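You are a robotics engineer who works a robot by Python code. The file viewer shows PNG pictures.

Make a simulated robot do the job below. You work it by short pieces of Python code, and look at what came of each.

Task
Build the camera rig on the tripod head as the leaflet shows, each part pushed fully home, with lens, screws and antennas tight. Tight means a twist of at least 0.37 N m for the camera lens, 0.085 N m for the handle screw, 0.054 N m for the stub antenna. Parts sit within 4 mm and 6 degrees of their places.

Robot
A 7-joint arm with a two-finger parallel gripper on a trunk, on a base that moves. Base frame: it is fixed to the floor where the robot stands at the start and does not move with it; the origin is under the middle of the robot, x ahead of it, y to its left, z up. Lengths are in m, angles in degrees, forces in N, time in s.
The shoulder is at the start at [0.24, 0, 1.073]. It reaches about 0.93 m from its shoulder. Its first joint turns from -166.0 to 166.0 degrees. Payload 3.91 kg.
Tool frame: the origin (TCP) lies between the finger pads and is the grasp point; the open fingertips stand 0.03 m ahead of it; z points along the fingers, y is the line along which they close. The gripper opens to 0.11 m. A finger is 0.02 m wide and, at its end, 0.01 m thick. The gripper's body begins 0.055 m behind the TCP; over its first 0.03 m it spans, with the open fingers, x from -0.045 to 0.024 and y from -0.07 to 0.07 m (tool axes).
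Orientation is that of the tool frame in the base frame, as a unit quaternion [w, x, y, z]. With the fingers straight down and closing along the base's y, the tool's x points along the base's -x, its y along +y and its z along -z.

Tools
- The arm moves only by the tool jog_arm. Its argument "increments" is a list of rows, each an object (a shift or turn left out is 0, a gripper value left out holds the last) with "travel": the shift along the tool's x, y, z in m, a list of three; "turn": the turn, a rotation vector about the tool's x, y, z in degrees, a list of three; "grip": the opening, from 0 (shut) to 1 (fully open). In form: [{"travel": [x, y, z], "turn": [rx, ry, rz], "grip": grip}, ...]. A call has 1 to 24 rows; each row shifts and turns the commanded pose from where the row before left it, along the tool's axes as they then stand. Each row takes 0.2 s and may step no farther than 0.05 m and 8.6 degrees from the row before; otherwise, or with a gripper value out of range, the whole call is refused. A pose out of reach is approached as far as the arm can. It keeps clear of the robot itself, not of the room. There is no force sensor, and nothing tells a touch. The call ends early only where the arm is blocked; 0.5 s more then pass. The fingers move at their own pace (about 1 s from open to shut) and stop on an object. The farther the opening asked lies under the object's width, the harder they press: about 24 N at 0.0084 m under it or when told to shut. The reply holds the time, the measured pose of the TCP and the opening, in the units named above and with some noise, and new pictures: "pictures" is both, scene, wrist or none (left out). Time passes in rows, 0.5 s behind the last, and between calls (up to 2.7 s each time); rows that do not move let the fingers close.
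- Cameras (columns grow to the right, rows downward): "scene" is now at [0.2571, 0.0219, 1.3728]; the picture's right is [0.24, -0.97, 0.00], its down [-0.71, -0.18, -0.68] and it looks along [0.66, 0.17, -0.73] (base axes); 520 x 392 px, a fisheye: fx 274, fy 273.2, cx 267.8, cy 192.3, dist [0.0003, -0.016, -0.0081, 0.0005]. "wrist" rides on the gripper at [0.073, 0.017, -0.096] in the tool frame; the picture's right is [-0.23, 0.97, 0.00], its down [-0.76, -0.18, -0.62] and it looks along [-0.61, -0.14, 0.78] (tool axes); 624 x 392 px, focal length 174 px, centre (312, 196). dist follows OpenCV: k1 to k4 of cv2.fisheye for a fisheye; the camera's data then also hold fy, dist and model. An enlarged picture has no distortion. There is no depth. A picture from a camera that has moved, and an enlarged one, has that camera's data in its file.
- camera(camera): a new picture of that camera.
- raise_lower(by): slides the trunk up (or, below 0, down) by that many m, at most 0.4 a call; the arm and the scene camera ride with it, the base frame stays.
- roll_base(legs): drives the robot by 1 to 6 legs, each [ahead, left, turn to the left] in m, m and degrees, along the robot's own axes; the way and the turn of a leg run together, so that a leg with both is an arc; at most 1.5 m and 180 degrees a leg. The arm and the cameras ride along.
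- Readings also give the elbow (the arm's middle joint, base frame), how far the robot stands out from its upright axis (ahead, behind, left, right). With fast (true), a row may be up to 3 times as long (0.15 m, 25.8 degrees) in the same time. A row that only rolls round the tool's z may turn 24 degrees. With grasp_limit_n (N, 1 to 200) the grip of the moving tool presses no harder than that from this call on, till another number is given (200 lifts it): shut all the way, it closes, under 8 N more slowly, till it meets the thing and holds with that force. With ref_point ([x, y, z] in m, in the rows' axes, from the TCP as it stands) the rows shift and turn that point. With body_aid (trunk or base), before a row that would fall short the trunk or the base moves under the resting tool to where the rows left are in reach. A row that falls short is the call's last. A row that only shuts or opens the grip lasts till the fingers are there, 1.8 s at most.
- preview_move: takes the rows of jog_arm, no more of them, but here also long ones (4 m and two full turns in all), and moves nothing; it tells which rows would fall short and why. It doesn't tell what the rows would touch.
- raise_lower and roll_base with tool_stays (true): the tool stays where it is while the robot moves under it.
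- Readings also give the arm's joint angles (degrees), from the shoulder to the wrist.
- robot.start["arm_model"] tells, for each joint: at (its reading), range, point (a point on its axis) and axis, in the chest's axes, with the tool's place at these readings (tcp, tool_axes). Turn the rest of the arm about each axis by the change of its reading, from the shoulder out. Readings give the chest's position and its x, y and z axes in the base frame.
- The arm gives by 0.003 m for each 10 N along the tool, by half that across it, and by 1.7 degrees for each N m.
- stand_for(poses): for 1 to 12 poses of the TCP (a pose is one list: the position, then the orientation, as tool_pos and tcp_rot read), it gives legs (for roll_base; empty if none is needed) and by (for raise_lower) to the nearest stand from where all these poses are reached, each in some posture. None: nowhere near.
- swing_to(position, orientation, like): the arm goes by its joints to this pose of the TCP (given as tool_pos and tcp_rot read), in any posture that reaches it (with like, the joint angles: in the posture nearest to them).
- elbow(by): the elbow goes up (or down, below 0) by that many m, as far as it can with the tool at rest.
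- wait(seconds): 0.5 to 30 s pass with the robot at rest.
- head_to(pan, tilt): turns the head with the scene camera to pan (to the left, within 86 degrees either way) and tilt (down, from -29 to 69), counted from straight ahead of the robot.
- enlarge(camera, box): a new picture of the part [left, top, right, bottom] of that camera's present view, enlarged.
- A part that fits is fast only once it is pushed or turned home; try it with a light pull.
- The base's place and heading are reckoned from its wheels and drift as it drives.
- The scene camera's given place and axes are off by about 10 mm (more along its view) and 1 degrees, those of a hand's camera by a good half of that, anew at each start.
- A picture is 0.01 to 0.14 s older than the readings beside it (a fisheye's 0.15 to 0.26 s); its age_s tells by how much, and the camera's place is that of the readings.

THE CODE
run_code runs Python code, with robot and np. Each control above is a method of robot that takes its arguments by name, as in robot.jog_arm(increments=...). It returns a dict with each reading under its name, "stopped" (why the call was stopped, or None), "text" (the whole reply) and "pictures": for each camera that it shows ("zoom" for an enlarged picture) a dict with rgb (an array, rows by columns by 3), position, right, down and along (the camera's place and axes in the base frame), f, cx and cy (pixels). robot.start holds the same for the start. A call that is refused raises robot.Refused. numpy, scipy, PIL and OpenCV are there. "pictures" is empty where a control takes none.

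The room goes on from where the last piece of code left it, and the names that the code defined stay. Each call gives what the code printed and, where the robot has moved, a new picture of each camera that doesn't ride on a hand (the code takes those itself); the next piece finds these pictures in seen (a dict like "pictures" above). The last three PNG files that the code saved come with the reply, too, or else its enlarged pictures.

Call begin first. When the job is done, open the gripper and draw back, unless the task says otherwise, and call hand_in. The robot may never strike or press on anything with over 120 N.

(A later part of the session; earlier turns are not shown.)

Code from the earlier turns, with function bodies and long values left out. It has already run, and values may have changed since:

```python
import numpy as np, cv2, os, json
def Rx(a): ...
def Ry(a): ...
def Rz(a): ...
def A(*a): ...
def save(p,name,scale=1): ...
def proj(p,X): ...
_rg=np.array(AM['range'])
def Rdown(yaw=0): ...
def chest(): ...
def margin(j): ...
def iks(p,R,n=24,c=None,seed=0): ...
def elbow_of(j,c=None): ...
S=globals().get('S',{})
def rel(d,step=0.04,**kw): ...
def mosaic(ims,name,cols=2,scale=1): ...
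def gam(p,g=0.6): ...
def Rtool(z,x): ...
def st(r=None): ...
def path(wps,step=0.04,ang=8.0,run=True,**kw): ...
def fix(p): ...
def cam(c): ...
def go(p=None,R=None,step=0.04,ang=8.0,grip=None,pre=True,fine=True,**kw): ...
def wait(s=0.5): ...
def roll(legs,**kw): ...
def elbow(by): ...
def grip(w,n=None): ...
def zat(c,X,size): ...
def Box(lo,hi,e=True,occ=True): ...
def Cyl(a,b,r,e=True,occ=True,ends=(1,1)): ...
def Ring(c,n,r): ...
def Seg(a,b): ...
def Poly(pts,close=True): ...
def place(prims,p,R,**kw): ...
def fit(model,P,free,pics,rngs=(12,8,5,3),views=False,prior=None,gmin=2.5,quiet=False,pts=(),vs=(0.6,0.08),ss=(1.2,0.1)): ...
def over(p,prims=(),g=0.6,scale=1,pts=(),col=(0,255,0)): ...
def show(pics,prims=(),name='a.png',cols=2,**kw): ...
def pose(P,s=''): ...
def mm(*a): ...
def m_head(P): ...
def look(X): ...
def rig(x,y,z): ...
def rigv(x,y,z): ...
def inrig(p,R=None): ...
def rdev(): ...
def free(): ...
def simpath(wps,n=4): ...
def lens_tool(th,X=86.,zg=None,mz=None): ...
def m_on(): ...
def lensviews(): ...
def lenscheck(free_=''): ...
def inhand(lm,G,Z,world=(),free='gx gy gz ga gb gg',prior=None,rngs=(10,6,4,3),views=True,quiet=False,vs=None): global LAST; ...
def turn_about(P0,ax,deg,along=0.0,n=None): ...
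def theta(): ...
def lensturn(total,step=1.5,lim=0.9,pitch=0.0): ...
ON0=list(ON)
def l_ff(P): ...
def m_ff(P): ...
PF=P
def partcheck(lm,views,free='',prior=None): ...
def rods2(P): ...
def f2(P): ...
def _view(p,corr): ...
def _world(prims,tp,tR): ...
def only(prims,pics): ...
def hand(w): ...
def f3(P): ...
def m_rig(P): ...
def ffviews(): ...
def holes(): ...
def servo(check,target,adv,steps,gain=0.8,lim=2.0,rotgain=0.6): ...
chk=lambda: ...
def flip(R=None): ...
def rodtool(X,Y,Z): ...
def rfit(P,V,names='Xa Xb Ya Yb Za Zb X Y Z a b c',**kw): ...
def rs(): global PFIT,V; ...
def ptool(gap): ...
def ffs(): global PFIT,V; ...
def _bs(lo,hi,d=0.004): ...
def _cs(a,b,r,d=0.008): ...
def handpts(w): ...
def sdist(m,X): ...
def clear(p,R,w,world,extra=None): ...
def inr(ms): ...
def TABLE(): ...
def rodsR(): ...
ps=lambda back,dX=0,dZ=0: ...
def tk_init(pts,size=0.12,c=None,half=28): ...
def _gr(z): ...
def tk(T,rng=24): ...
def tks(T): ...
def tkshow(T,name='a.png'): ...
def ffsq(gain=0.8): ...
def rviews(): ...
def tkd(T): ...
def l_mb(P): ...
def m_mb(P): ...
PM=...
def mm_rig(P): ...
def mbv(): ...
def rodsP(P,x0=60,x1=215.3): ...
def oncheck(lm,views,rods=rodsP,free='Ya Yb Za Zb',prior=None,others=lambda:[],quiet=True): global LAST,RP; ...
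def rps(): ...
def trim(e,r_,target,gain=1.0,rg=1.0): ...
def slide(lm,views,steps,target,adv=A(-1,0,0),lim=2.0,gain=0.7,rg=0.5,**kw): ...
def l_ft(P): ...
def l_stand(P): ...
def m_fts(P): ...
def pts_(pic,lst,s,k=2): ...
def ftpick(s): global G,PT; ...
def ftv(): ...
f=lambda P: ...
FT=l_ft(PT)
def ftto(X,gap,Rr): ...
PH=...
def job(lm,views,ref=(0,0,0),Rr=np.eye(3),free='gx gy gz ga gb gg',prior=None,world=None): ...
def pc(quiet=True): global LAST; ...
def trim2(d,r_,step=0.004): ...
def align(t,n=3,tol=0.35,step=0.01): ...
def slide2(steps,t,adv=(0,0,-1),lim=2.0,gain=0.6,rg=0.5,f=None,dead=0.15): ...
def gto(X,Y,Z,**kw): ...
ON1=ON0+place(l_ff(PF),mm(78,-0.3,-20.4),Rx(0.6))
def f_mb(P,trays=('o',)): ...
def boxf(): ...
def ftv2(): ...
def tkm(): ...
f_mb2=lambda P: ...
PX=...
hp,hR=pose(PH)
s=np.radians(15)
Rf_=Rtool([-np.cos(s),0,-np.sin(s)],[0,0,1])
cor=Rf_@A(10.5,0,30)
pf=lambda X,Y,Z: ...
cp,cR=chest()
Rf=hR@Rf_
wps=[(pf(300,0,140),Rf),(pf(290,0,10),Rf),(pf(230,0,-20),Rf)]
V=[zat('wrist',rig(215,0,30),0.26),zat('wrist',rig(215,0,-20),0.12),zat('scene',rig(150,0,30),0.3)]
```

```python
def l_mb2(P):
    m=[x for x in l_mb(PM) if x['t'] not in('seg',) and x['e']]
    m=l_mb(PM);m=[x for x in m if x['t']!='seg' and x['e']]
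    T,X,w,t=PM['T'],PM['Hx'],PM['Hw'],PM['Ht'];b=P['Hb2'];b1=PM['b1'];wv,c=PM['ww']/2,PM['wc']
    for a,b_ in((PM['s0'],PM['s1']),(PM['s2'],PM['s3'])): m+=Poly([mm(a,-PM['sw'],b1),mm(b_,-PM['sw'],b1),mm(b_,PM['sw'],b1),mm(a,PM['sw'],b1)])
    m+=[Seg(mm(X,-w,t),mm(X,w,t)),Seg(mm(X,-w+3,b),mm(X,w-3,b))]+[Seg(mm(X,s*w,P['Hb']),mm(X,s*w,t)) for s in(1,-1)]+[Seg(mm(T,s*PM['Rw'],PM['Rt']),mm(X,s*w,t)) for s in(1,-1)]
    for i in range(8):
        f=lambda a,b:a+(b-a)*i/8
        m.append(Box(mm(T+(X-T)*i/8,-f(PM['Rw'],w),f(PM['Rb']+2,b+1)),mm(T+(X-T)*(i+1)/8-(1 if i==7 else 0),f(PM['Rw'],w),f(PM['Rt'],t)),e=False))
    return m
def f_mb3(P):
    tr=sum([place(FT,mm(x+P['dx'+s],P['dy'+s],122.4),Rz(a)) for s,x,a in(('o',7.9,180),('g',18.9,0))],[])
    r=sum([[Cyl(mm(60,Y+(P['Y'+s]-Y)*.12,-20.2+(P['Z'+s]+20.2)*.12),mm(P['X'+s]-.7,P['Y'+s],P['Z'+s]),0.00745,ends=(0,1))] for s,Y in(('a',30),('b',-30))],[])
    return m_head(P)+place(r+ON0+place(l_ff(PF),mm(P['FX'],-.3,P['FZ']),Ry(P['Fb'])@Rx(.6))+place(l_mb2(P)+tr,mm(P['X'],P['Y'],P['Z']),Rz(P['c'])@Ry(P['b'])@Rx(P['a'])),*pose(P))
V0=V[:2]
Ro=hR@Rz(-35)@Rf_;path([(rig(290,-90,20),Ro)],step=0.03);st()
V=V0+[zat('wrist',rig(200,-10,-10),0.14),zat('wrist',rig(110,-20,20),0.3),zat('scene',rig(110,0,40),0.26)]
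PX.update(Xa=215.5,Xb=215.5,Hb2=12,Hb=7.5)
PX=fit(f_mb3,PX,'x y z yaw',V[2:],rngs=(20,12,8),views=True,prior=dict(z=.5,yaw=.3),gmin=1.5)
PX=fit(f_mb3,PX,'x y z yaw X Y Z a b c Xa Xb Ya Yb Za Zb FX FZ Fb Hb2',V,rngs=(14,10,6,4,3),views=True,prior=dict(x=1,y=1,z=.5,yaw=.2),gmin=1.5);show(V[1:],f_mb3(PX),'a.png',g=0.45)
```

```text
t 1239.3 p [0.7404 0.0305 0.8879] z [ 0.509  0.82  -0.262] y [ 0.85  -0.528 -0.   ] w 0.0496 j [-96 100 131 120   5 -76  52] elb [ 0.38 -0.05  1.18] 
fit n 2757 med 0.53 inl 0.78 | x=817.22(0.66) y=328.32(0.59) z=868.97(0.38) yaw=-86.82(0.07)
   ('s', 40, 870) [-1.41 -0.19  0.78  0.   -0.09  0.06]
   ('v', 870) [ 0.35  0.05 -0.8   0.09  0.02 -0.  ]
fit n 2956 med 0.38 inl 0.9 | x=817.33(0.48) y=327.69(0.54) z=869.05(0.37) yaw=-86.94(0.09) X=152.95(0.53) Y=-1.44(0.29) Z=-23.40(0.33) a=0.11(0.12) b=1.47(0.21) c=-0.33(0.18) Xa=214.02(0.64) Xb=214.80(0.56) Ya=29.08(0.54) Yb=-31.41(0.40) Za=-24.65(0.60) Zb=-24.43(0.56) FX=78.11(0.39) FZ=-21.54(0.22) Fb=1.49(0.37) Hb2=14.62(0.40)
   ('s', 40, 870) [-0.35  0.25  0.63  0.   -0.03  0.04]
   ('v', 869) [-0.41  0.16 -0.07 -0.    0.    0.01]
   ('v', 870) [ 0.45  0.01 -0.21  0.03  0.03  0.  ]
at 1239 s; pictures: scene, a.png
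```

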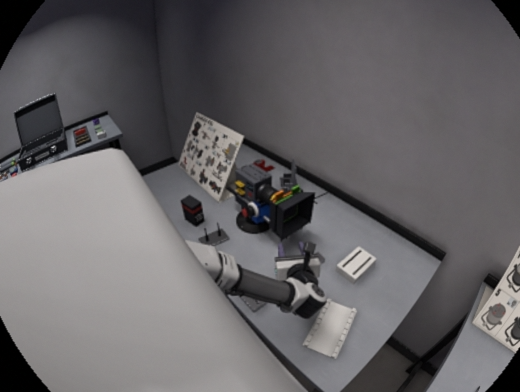

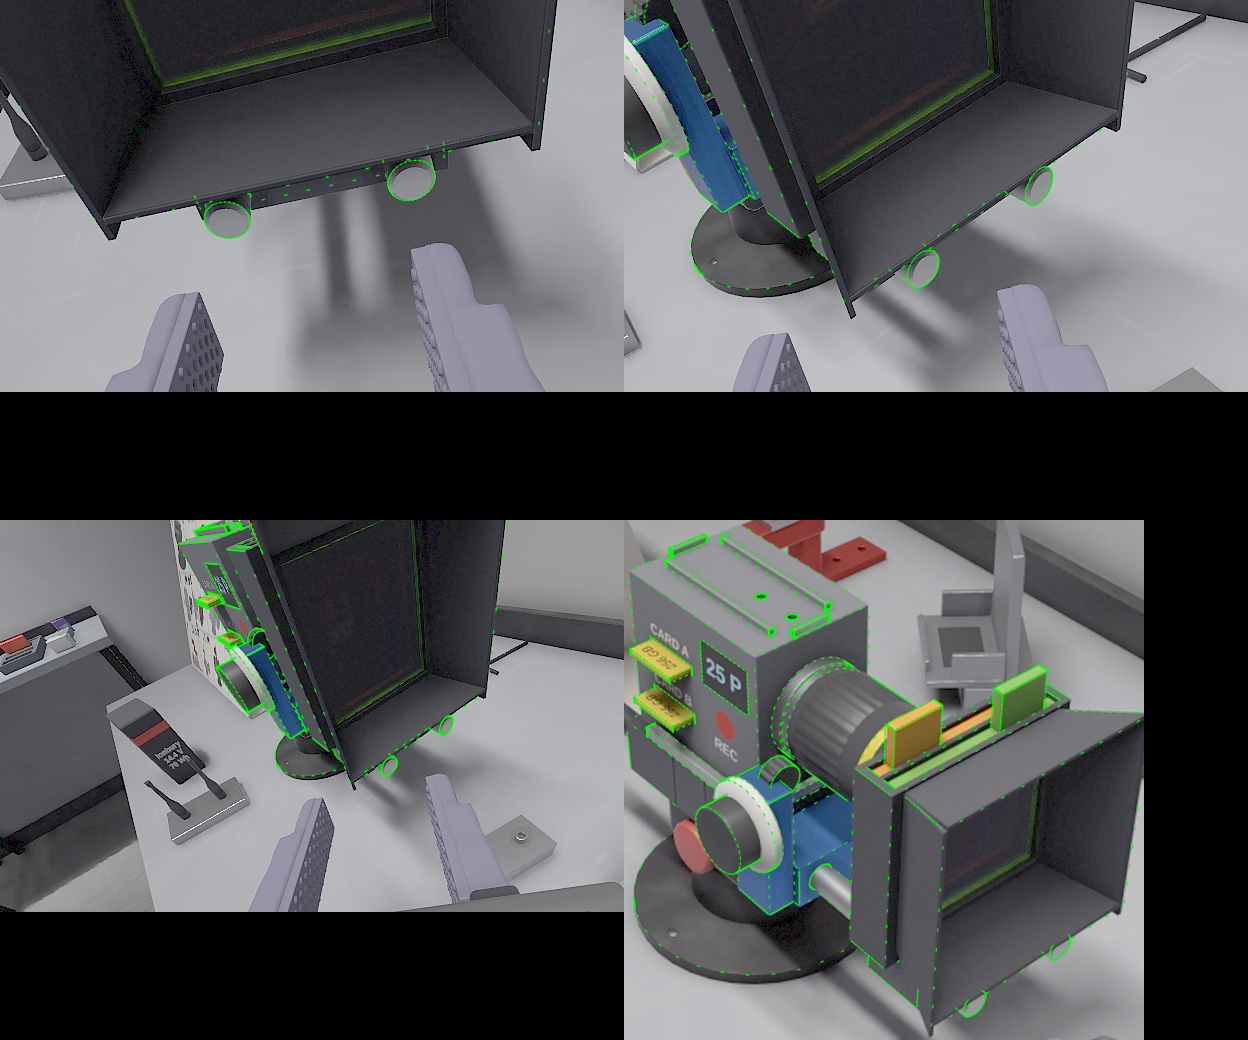

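```python
PH.update({k:PX[k] for k in('x','y','z','yaw')});hp,hR=pose(PH);Rf=hR@Rf_
path([(pf(265,0,-5),Rf),(pf(235,-1.2,-21.5),Rf)],step=0.03);st()
try: elbow(-0.04)
except Exception as e: print(e)
go(pf(222,-1.2,-21.5),Rf,step=0.005);st()
def fv(): return [zat('wrist',rig(215,0,-20),0.13),zat('scene',rig(130,0,40),0.26)]
V=fv();PX=fit(f_mb3,PX,'X Y Z a b c Xa Xb Ya Yb Za Zb',V,rngs=(8,5,3),views=True,prior=dict(X=.3,Y=.3,Z=.3,a=.2,b=.2,c=.2,Xa=.5,Xb=.5,Ya=.4,Yb=.4,Za=.4,Zb=.4),gmin=1.5);show(V,f_mb3(PX),'a.png',g=0.45)
save(over(V[0],f_mb3(PX),g=0.45,scale=2),'b.png')
```

```text
t 1241.1 p [0.8304 0.0614 0.8459] z [-0.05   0.964 -0.26 ] y [ 0.999  0.051 -0.002] w 0.0496 j [-72  82 118  83 -17 -98  57] elb [ 0.53 -0.09  1.08] 
t 1243.6 p [0.8296 0.0738 0.8451] z [-0.053  0.965 -0.259] y [0.998 0.055 0.001] w 0.0496 j [-74  76 112  81  -9 -98  63] elb [ 0.51 -0.08  1.05] 
fit n 1577 med 0.43 inl 0.92 | X=152.89(0.23) Y=-1.47(0.22) Z=-23.48(0.22) a=0.14(0.10) b=1.47(0.12) c=-0.29(0.14) Xa=214.10(0.35) Xb=214.79(0.33) Ya=28.90(0.28) Yb=-31.49(0.26) Za=-24.70(0.33) Zb=-24.45(0.31)
   ('s', 40, 873) [ 0.37  0.65  0.    0.   -0.02 -0.  ]
   ('v', 873) [ 0.12  0.02  0.02 -0.   -0.    0.  ]
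at 1244 s; pictures: scene, a.png, b.png
```

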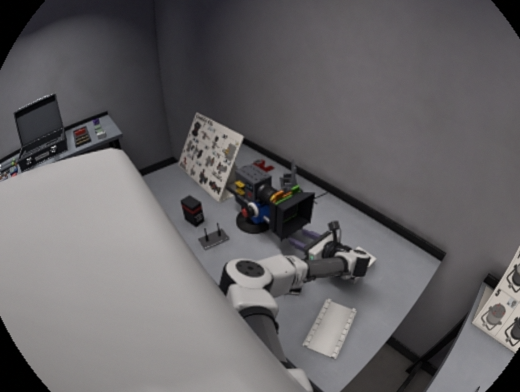

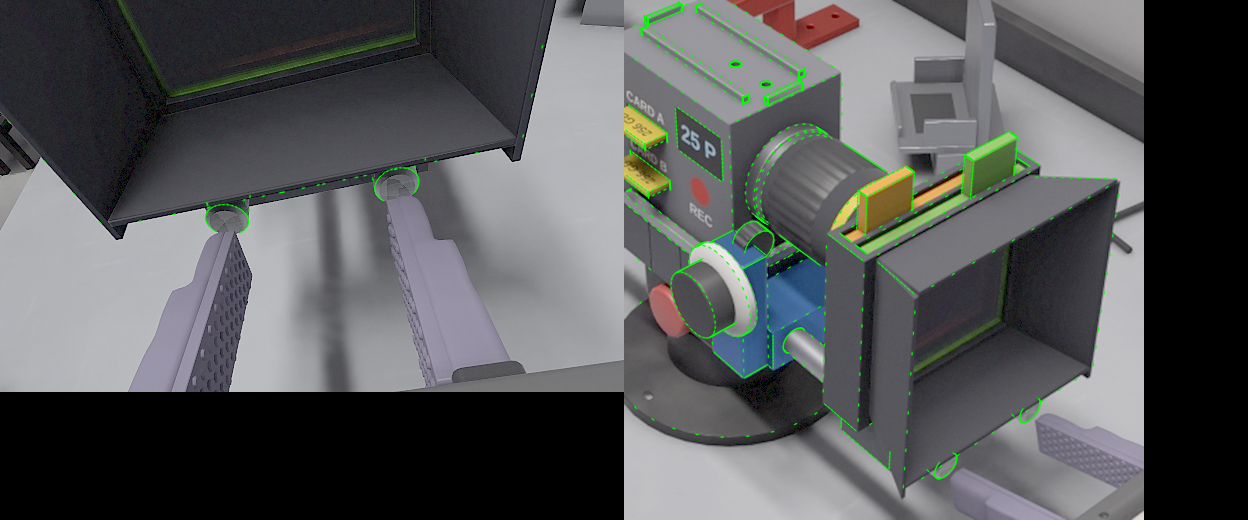

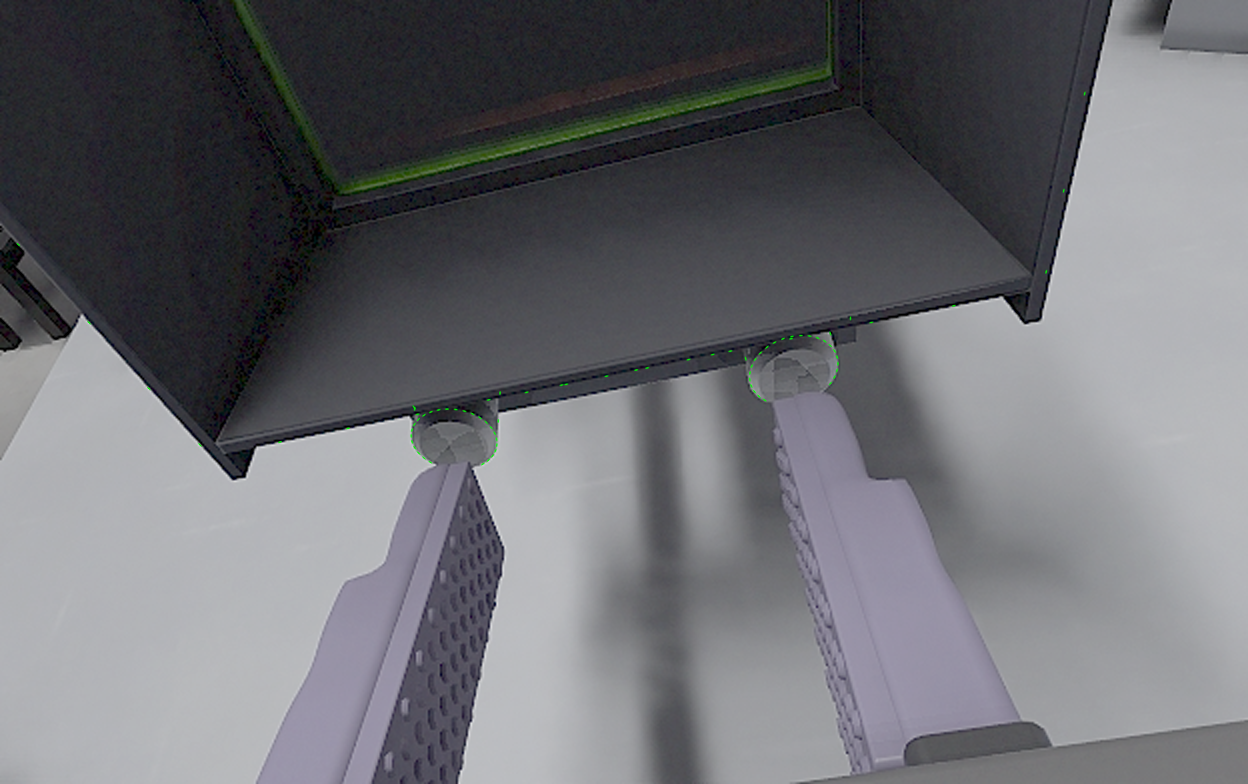

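```python
grip(0.054)
cn=dict(n=rig(221,-65,-16),f=rig(221,65,-16),t=rig(225,65,112),cam=rig(35,-38,75),c2=rig(50,0,104))
T=tk_init(cn,size=0.27,c=rig(150,0,35),half=12)
def lift():
    t=tk(T);ref=(t['cam']+t['c2'])/2;o=[]
    for k in 'nf':
        Jm=np.stack([(proj(T['z'],cn[k]+rigv(*v))-proj(T['z'],cn[k]))*T['mmpx'] for v in((0,1,0),(0,0,1))],1);o.append(np.linalg.solve(Jm,t[k]-ref))
    return np.array(o).round(2)
def rep(s=''): l=lift();dv,dr=rdev();print(s,'near',l[0],'far',l[1],'dev',dv.round(1),dr.round(2),'tip',(inrig(S['mp'])+cor).round(1));return l,dv
S['contact']=True;rep()
for i in range(12):
    rel(rigv(-(3 if i<1 else 1.2),0,0),step=0.002);l,dv=rep()
    if dv[0]>2.2: break
for i in range(6):
    need=A(1.4,4.3)-l.mean(0)
    if need[1]<0.4: break
    rel(rigv(0,np.clip(need[0],-.4,.4),min(1.0,need[1])),step=0.002);l,dv=rep('lift')
tkshow(T)
```

```text
near [0.01 0.02] far [0.01 0.02] dev [ 0.6 -0.1 -0.1] [ 0.05 -0.    0.05] tip [223.1  -1.4 -21.6]
 near [0.01 0.04] far [0.01 0.03] dev [ 0.9  0.1 -0.6] [0.09 0.12 0.07] tip [220.4  -1.2 -22.1]
 near [-0.    0.01] far [0.01 0.01] dev [0.8 0.1 1. ] [0.01 0.01 0.14] tip [219.1  -1.2 -20.6]
 near [0.02 0.01] far [-0.01  0.04] dev [2.  0.1 1. ] [ 0.11 -0.09  0.02] tip [219.1  -1.2 -20.6]
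 near [0.01 0.03] far [0.02 0.02] dev [ 1.1 -0.2  0.8] [0.03 0.   0.12] tip [216.9  -1.6 -20.7]
 near [0.2 1. ] far [ 0.29 -0.11] dev [ 1.8 -0.1  0.8] [ 0.03 -0.    0.1 ] tip [216.5  -1.4 -20.7]
 near [0.18 1.02] far [0.13 0.23] dev [ 3.1 -0.4  0.7] [0.03 0.1  0.12] tip [216.5  -1.8 -20.8]
lift near [0.41 1.09] far [0.47 0.15] dev [ 2.5 -0.9 -0.8] [0.04 0.12 0.18] tip [215.9  -1.8 -21.3]
lift near [3.17 0.68] far [2.05 0.46] dev [ 2.7  0.3 -0.1] [0.07 0.11 0.02] tip [216.2  -0.2 -19.6]
lift near [3.12 0.67] far [2.17 0.07] dev [ 2.9  0.4 -1.3] [ 0.01 -0.02 -0.12] tip [216.4  -0.5 -19.9]
lift near [3.14 0.66] far [2.16 0.16] dev [ 2.9  0.8 -2.4] [ 0.01 -0.06 -0.13] tip [216.3  -0.5 -19.9]
lift near [2.05 2.46] far [1.55 5.44] dev [ 1.4  0.4 -0.5] [ 0.02 -0.18 -0.04] tip [214.9  -1.3 -17. ]
at 1253 s; pictures: scene, a.png
```

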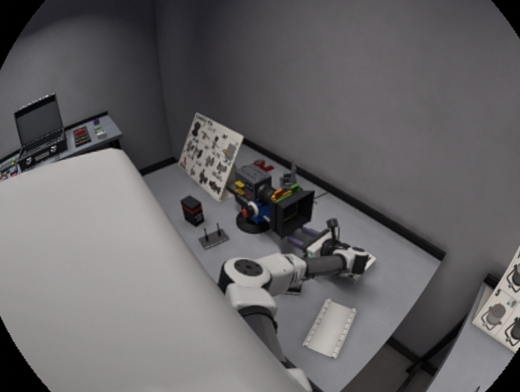

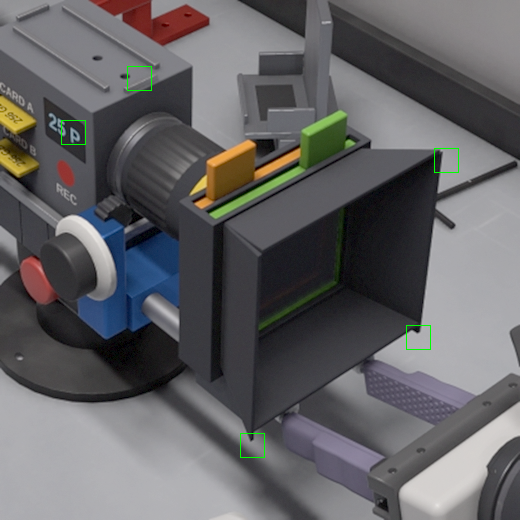

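```python
def ffit(rngs=(10,6,4,3),quiet=True):
    global PX,V
    V=fv()
    if S['contact']:
        for z in V:
            z['tool']=(S['mp'].copy(),S['mR'].copy())
            if z['cam']=='wrist': fix(z)
    PX=fit(f_mb3,PX,'X Y Z a b c Xa Xb Ya Yb Za Zb',V,rngs=rngs,views=True,prior=dict(X=.7,Y=2,Z=3,a=2,b=2,c=1,Xa=.5,Xb=.5,Ya=2,Yb=2,Za=3,Zb=3),gmin=1.5,quiet=quiet,vs=(0.7,0.1))
    return 'box %s far %s near %s'%(A(*[PX[k] for k in 'XYZabc']).round(2),A(*[PX[k+'a'] for k in 'XYZ']).round(1),A(*[PX[k+'b'] for k in 'XYZ']).round(1))
def fv(): return [zat('wrist',rig(215,0,-20),0.13),zat('scene',rig(130,0,40),0.26),zat('scene',rig(215,0,-10),0.12)]
print(ffit((14,10,6,4,3),False));print(ffit());show(V,f_mb3(PX),'a.png',g=0.45)
```

```text
fit n 1811 med 0.48 inl 0.86 | X=152.70(0.38) Y=0.56(0.41) Z=-21.99(0.50) a=-0.18(0.13) b=-0.27(0.17) c=-0.03(0.18) Xa=214.02(0.43) Xb=214.92(0.39) Ya=30.75(0.49) Yb=-30.61(0.43) Za=-21.62(0.68) Zb=-20.81(0.60)
   ('s', 40, 884) [-0.91 -1.05  0.79  0.05  0.02 -0.06]
   ('v', 884) [ 0.14  0.32  0.4   0.01 -0.    0.  ]
box [152.7    0.56 -21.99  -0.18  -0.27  -0.03] far [214.   30.7 -21.6] near [214.9 -30.6 -20.8]
box [152.76   0.42 -21.23  -0.05  -0.13   0.02] far [214.   30.3 -20.4] near [215.1 -30.3 -21.4]
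at 1253 s; pictures: a.png
```

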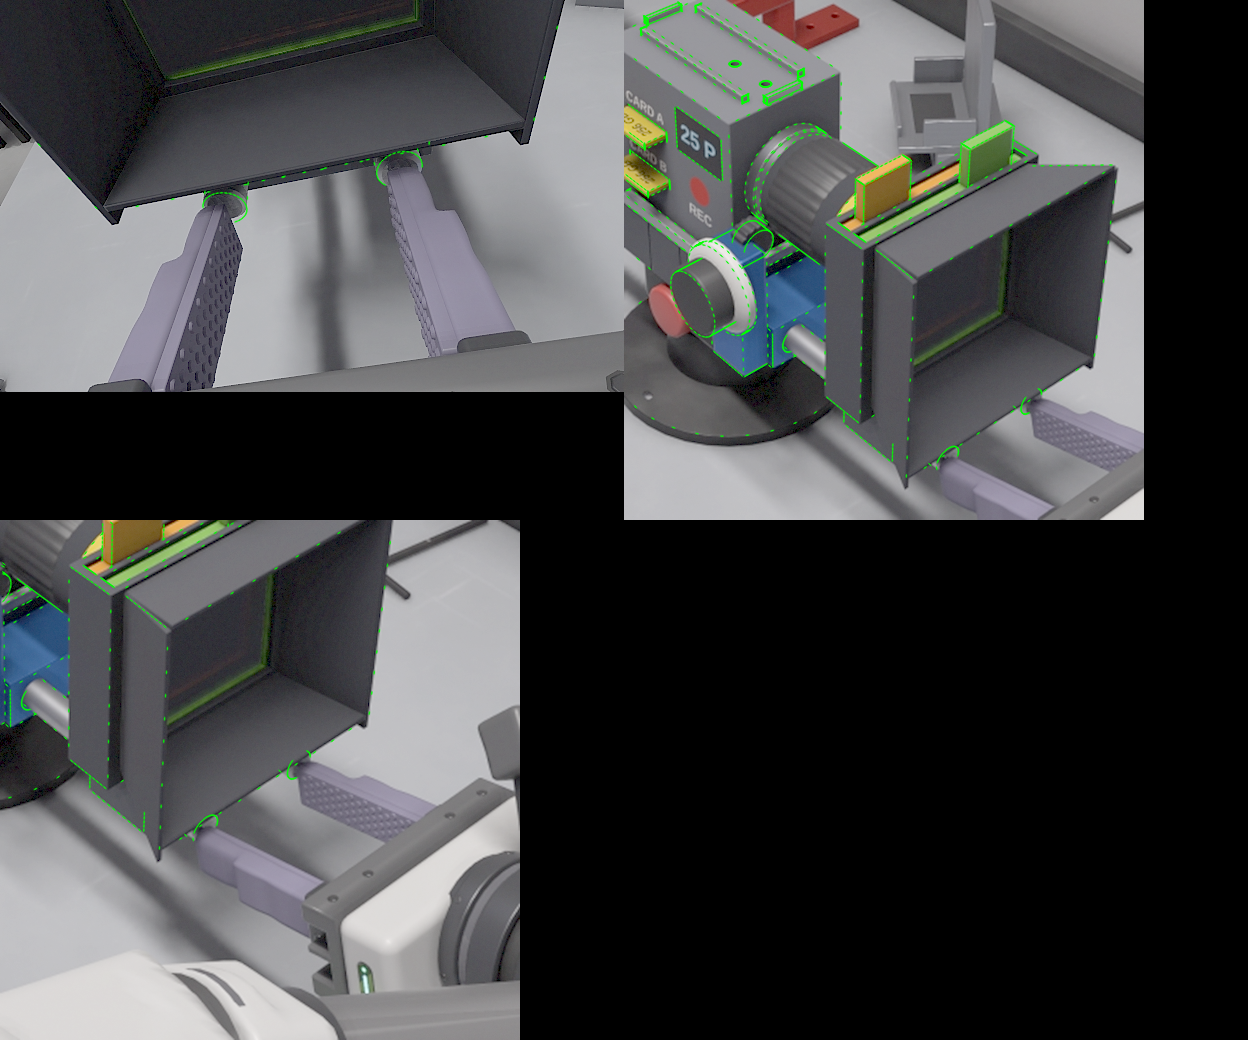

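```python
PX.update(Xb=214);print(ffit());rep()
rel(rigv(5,0,0),step=0.005);rep('back');free();wait(1);rep();print(ffit());print(ffit());show(V,f_mb3(PX),'a.png',g=0.45)
```

```text
box [152.78   0.4  -21.23  -0.05  -0.15   0.04] far [213.9  30.3 -20.4] near [214.2 -29.9 -20.3]
 near [2.04 2.4 ] far [1.52 5.47] dev [ 1.4  0.4 -0.5] [ 0.02 -0.18 -0.04] tip [214.9  -1.3 -17. ]
back near [2.06 2.18] far [1.54 5.38] dev [ 1.3 -0.4  0.2] [ 0.15 -0.03 -0.01] tip [219.8  -2.1 -16.3]
 near [2.05 2.21] far [1.54 5.38] dev [ 1.3 -0.3  0.3] [ 0.16 -0.01 -0.01] tip [219.8  -2.  -16.2]
box [152.66   0.55 -21.42  -0.02  -0.16   0.07] far [214.   30.5 -20.6] near [214.3 -29.6 -20.5]
box [152.6    0.58 -21.45  -0.03  -0.15   0.06] far [214.   30.5 -20.7] near [214.3 -29.5 -20.5]
at 1255 s; pictures: scene, a.png
```

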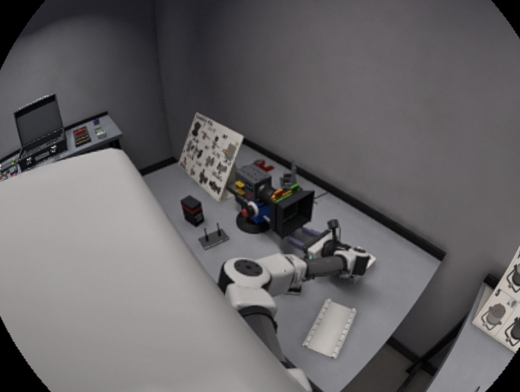

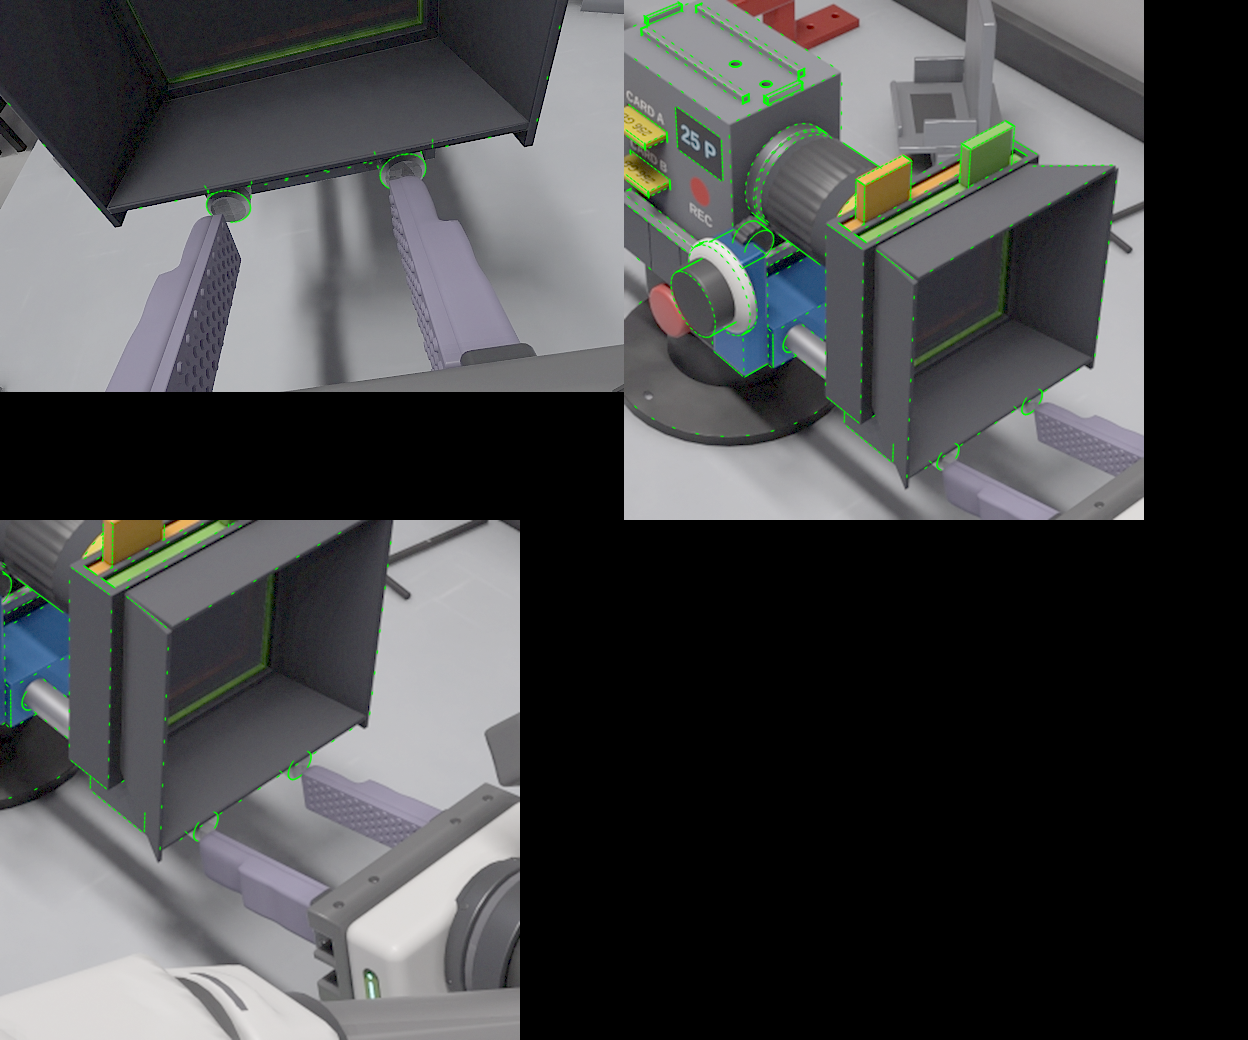

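```python
rel(rigv(45,0,0),step=0.02)
s=np.radians(3);Rg_=Rtool([-np.cos(s),0,-np.sin(s)],[0,0,1]);pg=lambda X:rig(*(A(X,0,116)-Rg_[:,2]*30))
print(path([(pg(260),hR@Rg_),(pg(228),hR@Rg_)],run=False))
path([(pg(260),hR@Rg_)]);go(pg(229),hR@Rg_,step=0.01);st()
def fv(): return [zat('wrist',rig(200,0,110),0.2),zat('scene',rig(130,0,40),0.26)]
print(ffit());show(V,f_mb3(PX),'a.png',g=0.45)
```

```text
every row is in reach
t 1259.4 p [0.8311 0.0691 0.9868] z [-0.053  0.997 -0.051] y [0.999 0.053 0.001] w 0.0538 j [ -76   87  109   91   -6 -108   69] elb [ 0.51 -0.07  1.12] 
box [152.95   0.17 -20.85   0.01  -0.09   0.1 ] far [214.1  30.7 -22.6] near [214.3 -30.2 -21.4]
at 1259 s; pictures: scene, a.png
```

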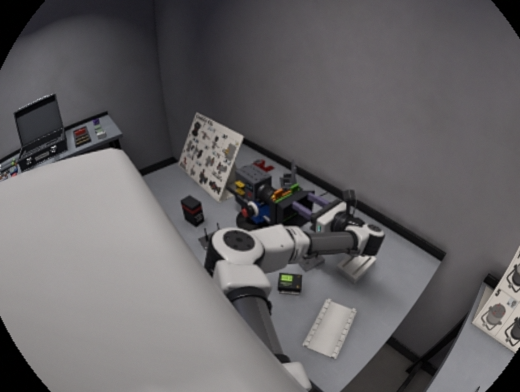

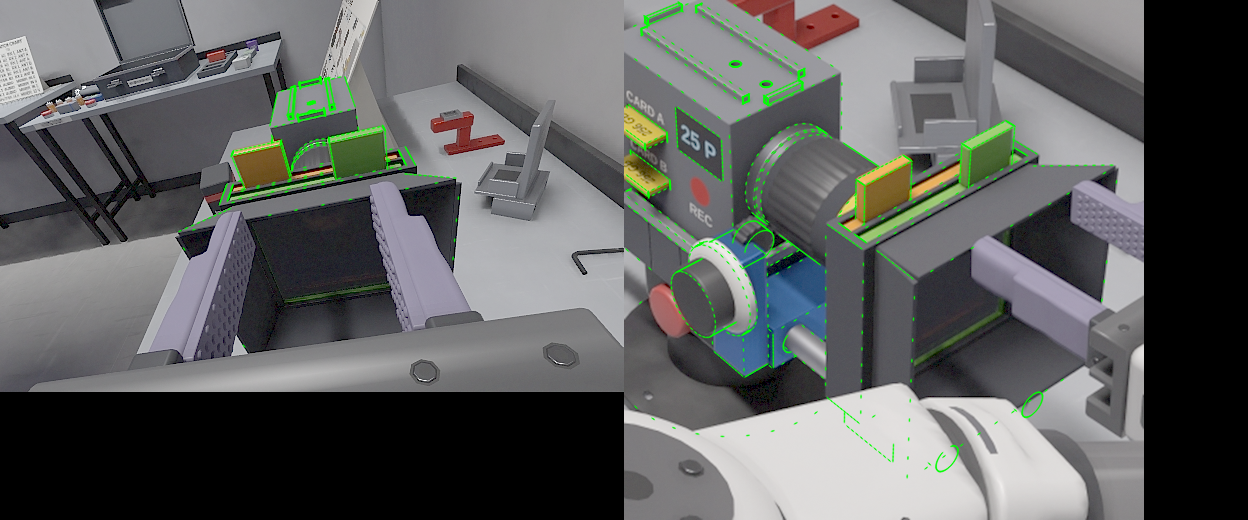

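```python
ONT=sum([place(FT,mm(152.7+x,0,102.1),Rz(a)) for x,a in((7.9,180),(18.9,0))],[])
MB=l_mb2(dict(Hb2=14.6,Hb=7.5));ON=ON1+place(MB,mm(152.7,0,-20.5),np.eye(3))+ONT
rel(rigv(50,0,0),step=0.025);path([(pf(300,0,190),Rf),(A(0.80,-0.05,1.14),Rdown(-87))]);st()
elbow(0.1);grip(0.1)
roll([[0,0.35,0]],tool_stays=True);st()
roll([[0,0.36,0]]);st();print(S['r']['robot x, y, heading'])
look(A(1.07,0.41,0.8));a=cam('scene');b=cam('wrist');mosaic([gam(a),gam(b)],'b.png',2,1.4)
```

```text
t 1263.3 p [ 0.8015 -0.0506  1.1401] z [-0.004  0.001 -1.   ] y [ 0.999  0.05  -0.004] w 0.0538 j [ -84  105   77   82 -104 -105   85] elb [ 0.45 -0.07  1.25] 
None ['cut short: leg 1']
base [0.1461, -0.3866, -0.8]
t 1268.5 p [ 0.8034 -0.051   1.1391] z [-0.005  0.003 -1.   ] y [ 0.999  0.052 -0.005] w 0.0995 j [ -86  113   84   86 -113  -97   84] elb [ 0.45 -0.07  1.29] 
None []
base [0.1464, -0.0289, -0.1]
t 1272.7 p [0.799  0.3124 1.1393] z [-0.004  0.002 -1.   ] y [ 0.998  0.065 -0.004] w 0.0995 j [ -86  113   84   86 -113  -97   84] elb [0.44 0.3  1.29] 
[0.1464, -0.0289, -0.1]
at 1274 s; pictures: scene, b.png
```

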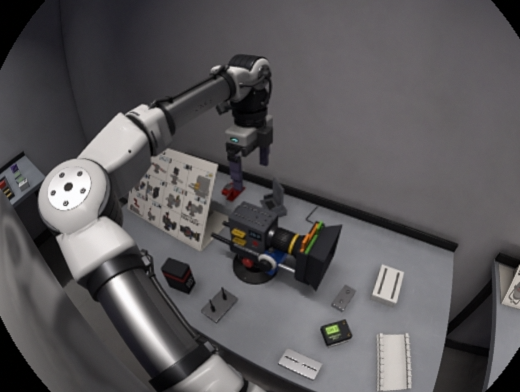

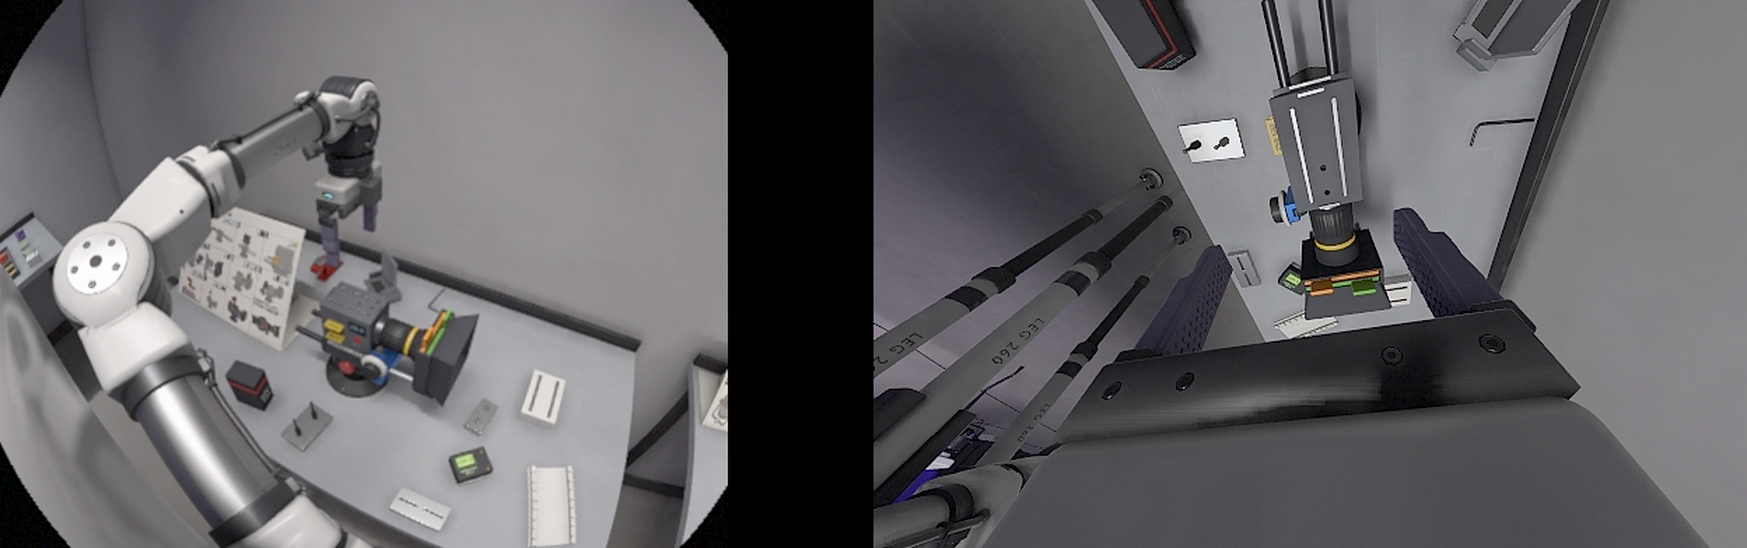

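```python
go(A(0.76,0.2,1.14),Rdown(0));roll([[0.15,0.22,0]]);st();print(S['r']['robot x, y, heading'])
look(A(1.07,0.41,0.8));go(A(1.0,0.40,1.02),Rdown(0));st()
zs=zat('scene',A(1.07,.41,.81),0.2);w1=zat('wrist',A(1.07,.41,.81),0.24);save(gam(zs),'a.png',2);save(gam(w1),'b.png',2)
```

```text
None []
base [0.2886, 0.1883, 0.2]
t 1281.9 p [0.9025 0.4271 1.1391] z [ 0.006 -0.007 -1.   ] y [-0.008  1.    -0.007] w 0.0995 j [ -91  112   75  107 -116  -97  -21] elb [0.56 0.52 1.28] 
[0.2886, 0.1883, 0.2]
t 1286.4 p [0.9998 0.4008 1.0197] z [ 0.003 -0.001 -1.   ] y [-0.     1.    -0.001] w 0.0995 j [ -74  104   90  100 -104  -88  -25] elb [0.66 0.52 1.23]
at 1286 s; pictures: scene, a.png, b.png
```

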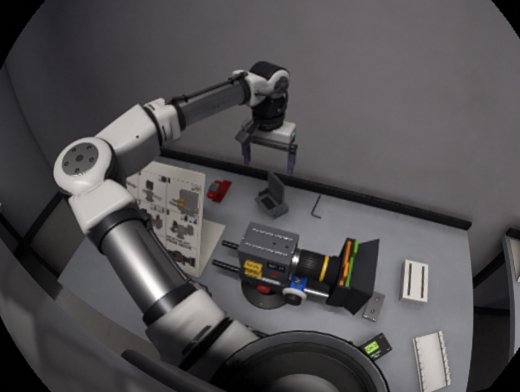

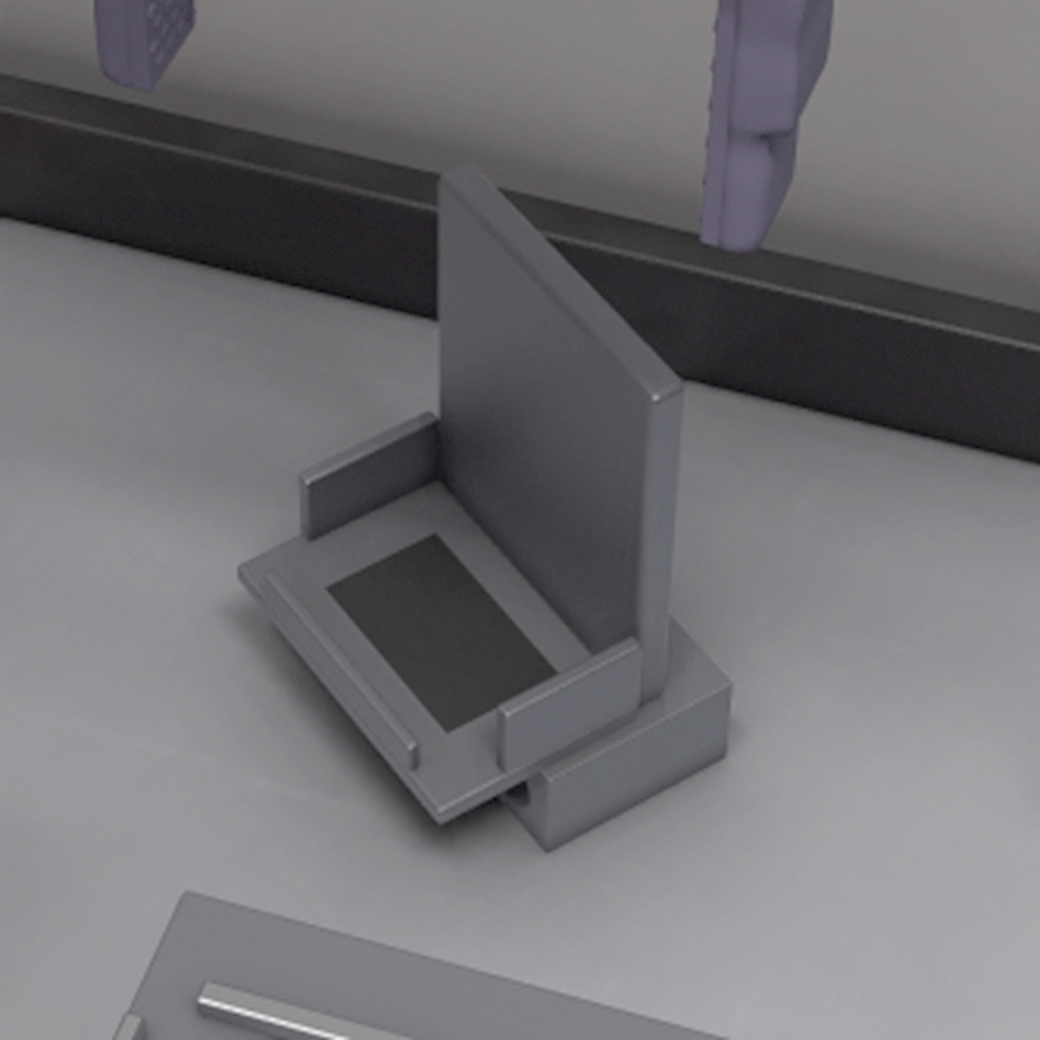

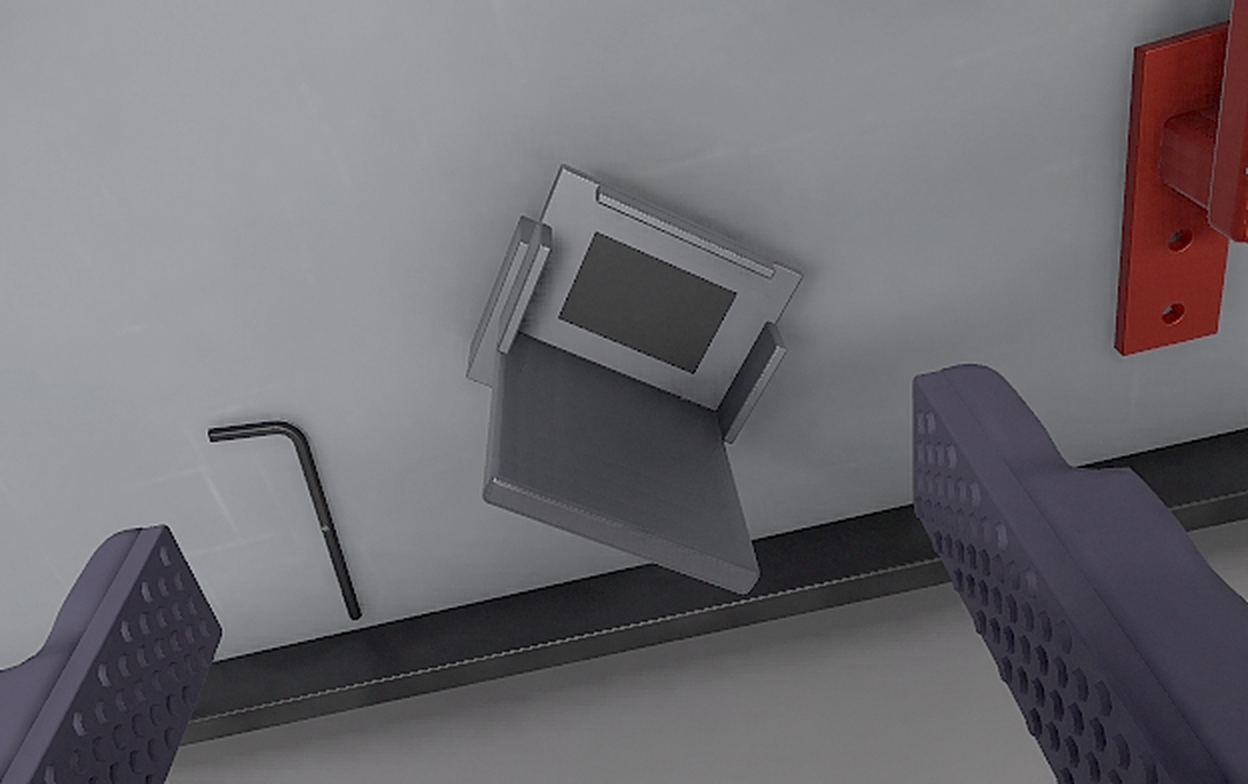

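```python
open('models2.py','a').write('''
def l_bp(P):
    W,zt,sz=P['W']/2,P['zt'],P['sz'];w0,w1=P['w0'],P['w1']
    m=[Box(mm(-P['Lb'],-W,-P['zb']),mm(0,W,zt)),Box(mm(-w1,-P['ww'],zt),mm(-w0,P['ww'],P['wh'])),Box(mm(-P['sl'],-P['sw'],P['s0']),mm(-w1,P['sw'],sz)),Box(mm(-P['r1'],-P['rw'],sz),mm(-P['r0'],P['rw'],P['rz']))]
    for s in(1,-1):
        y=sorted([s*P['li'],s*P['lo']]);m.append(Box(mm(-P['ll'],y[0],sz),mm(-P['lf'],y[1],P['lz'])))
        for x in(0,-P['Lb']): m.append(Ring(mm(x,s*30,0),[1,0,0],P['hr']/1000))
    return m+Poly([mm(-P['p0'],-P['pw'],sz+.1),mm(-P['p1'],-P['pw'],sz+.1),mm(-P['p1'],P['pw'],sz+.1),mm(-P['p0'],P['pw'],sz+.1)])
def m_bp(P): return place(l_bp(P),*pose(P))
''');exec(open('models2.py').read())
PB=dict(x=1090,y=395,z=762,yaw=-40,W=90,zb=12.5,zt=13.5,Lb=50,w0=13,w1=21,ww=40,wh=115,sl=75,sw=43,s0=13.5,sz=18,r0=72,r1=75,rw=30,rz=24,li=40,lo=43,ll=57,lf=21,lz=36,hr=7.8,p0=31,p1=62,pw=25)
pts=pts_(zs,[('0,-W/2,zt',731,686),('0,-W/2,-zb',726,754),('-Lb,-W/2,zt',549,772),('-Lb,-W/2,-zb',548,851),('-w1,-ww,wh',654,399),('-w0,-ww,wh',685,385),('-w1,ww,wh',440,177),('-w0,ww,wh',470,164),('-sl,-sw,sz',441,812),('-sl,sw,sz',239,569),('-ll,-lo,lz',505,712),('-lf,-lo,lz',640,645),('-ll,li,lz',308,480),('-p1,pw,sz',325,588),('-p0,pw,sz',435,533),('-p1,-pw,sz',449,731),('-r1,-rw,rz',413,748)],'')
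pts+=pts_(w1,[('-sl,-sw,sz',563,168),('-sl,sw,sz',803,275),('-p1,-pw,sz',596,232),('-p1,pw,sz',737,293),('-p0,-pw,sz',559,318),('-p0,pw,sz',695,374),('-w1,-ww,wh',493,478),('-w0,-ww,wh',484,498),('-w1,ww,wh',760,574),('-w0,ww,wh',751,595),('-r0,-rw,rz',597,202),('-r0,rw,rz',770,279),('-ll,lo,lz',786,350),('-lf,lo,lz',733,444)],'')
PB=fit(m_bp,PB,'x y yaw W zt Lb w0 w1 ww wh sl sw sz r0 r1 rw rz li lo ll lf lz p0 p1 pw',[],pts=pts,views=True,prior=dict(zt=1,W=1))
bp,bR=pose(PB);yaw=PB['yaw']
wps=[(A(1.06,0.36,1.0),Rdown(60)),(bp+bR@mm(20,-15,170),Rdown(yaw+160))]
print(path(wps,run=False));simpath(wps,n=2);show([zs,w1],m_bp(PB),'a.png')
```

```text
fit n 62 med 0.36 inl 0.92 | x=1094.91(0.90) y=395.62(0.80) yaw=-34.97(0.23) W=89.65(0.97) zt=13.90(0.70) Lb=48.48(0.68) w0=14.58(0.81) w1=21.85(0.80) ww=39.28(0.28) wh=113.29(0.91) sl=75.26(0.73) sw=41.39(0.41) sz=17.55(1.06) r0=72.39(0.92) r1=74.22(0.98) rw=29.48(0.56) rz=25.96(1.50) li=38.19(1.02) lo=41.11(0.50) ll=58.14(0.81) lf=23.47(0.91) lz=39.17(1.19) p0=32.55(0.84) p1=62.04(0.74) pw=24.92(0.33)
  pts [-0.  -2.1 -0.9  0.5  1.   2.7  0.2 -0.5  0.7  0.5 -0.2  0.3  0.3 -0.9 -0.6 -0.9 -0.7 -0.5 -0.5 -1.2  0.6  0.4 -0.2 -0.8 -0.4  0.3  0.6  0.2  0.2  0.6 -0.3
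  1.4  0.   0.1  0.4  0.2 -0.   0.4 -0.1  0.2  0.1  0.5 -0.1  0.1 -0.2 -0.1  0.8 -0.6  0.4  0.7  0.3 -0.3 -1.6 -1.   0.1  0.1  0.1 -0.   0.3  0.3 -0.3 -0.4]
   ('s', 45, 899) [-0.37 -0.3   0.18 -0.01  0.01 -0.  ]
   ('v', 899) [ 0.09  0.07 -0.2   0.   -0.01 -0.01]
every row is in reach
[-68.  98.  87.  95. -98. -92. -57.] 0.0 [0.69 0.51 1.2 ]
[-63.  97.  88.  90. -97. -92. -87.] 0.0 [0.72 0.49 1.19]
[ -60.   94.   91.   85.  -94.  -90. -118.] 0.0 [0.74 0.49 1.17]
[ -57.   91.   92.   79.  -91.  -88. -147.] 0.0 [0.76 0.48 1.15]
at 1286 s; pictures: scene, a.png
```

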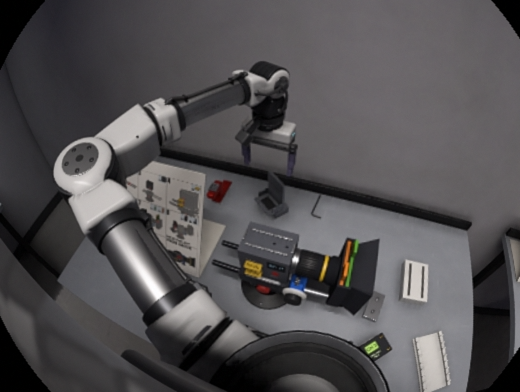

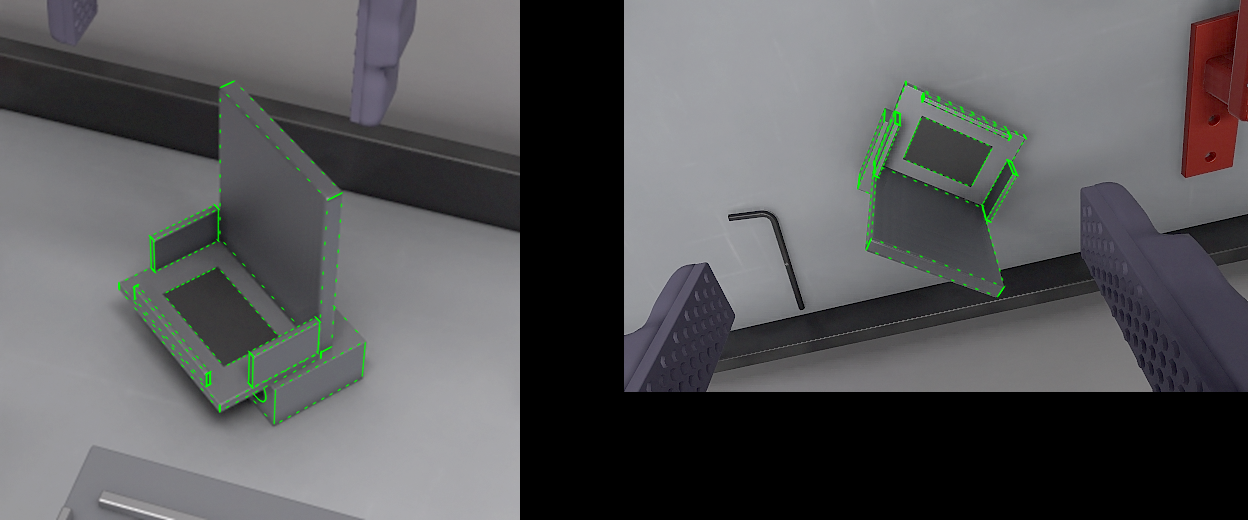

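```python
path(wps);w2=zat('wrist',bp+A(0,0,0.03),0.2);w2b=zat('wrist',bp,0.12)
path([(A(1.05,0.40,0.99),Rdown(55))]);w3=zat('wrist',bp+bR@mm(-30,0,40),0.22);zs2=zat('scene',A(1.07,.41,.81),0.2)
VB=[zs,w1,w2,w2b,w3,zs2]
PB=fit(m_bp,PB,'x y z yaw W zt zb Lb w0 w1 ww wh sl sw sz s0 r0 r1 rw rz li lo ll lf lz p0 p1 pw hr',VB,rngs=(8,5,4,3),views=True,prior=dict(z=.5),gmin=1.5)
show([w2,w2b,w3,zs2],m_bp(PB),'a.png')
path([(A(0.98,0.42,1.04),Rdown(90))]);st()
l1=zat('wrist',A(.86,.55,.85),0.4);l2=zat('scene',A(.83,.52,.86),0.36);mosaic([gam(l1),gam(l2)],'b.png',2,1.5)
```

```text
fit n 2620 med 0.3 inl 0.94 | x=1095.86(0.43) y=394.96(0.38) z=762.06(0.43) yaw=-35.18(0.08) W=89.22(0.25) zt=14.24(0.47) zb=13.34(0.61) Lb=49.69(0.33) w0=15.06(0.20) w1=23.38(0.25) ww=39.44(0.12) wh=114.27(0.41) sl=76.17(0.27) sw=41.70(0.13) sz=18.55(0.44) s0=13.69(0.61) r0=73.59(0.30) r1=75.53(0.29) rw=29.57(0.17) rz=26.54(0.55) li=38.23(0.13) lo=41.73(0.12) ll=59.17(0.21) lf=24.01(0.21) lz=39.31(0.42) p0=33.27(0.30) p1=63.17(0.30) pw=24.97(0.19) hr=7.71(0.16)
   ('s', 45, 899) [-0.09 -0.25  0.41  0.   -0.02 -0.01]
   ('s', 45, 901) [-0.12 -0.09  0.42 -0.   -0.03  0.01]
   ('v', 899) [ 0.58  0.33  0.02  0.01 -0.05  0.  ]
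   ('v', 900) [-0.49 -0.15 -0.23 -0.03  0.03 -0.  ]
   ('v', 901) [-0.04 -0.1  -0.08 -0.   -0.02  0.01]
t 1294.3 p [0.9788 0.4198 1.041 ] z [-0.003  0.002 -1.   ] y [-1.    -0.001  0.003] w 0.0995 j [ -78  108   90  101 -108  -87 -112] elb [0.63 0.52 1.26]
at 1294 s; pictures: scene, a.png, b.png
```

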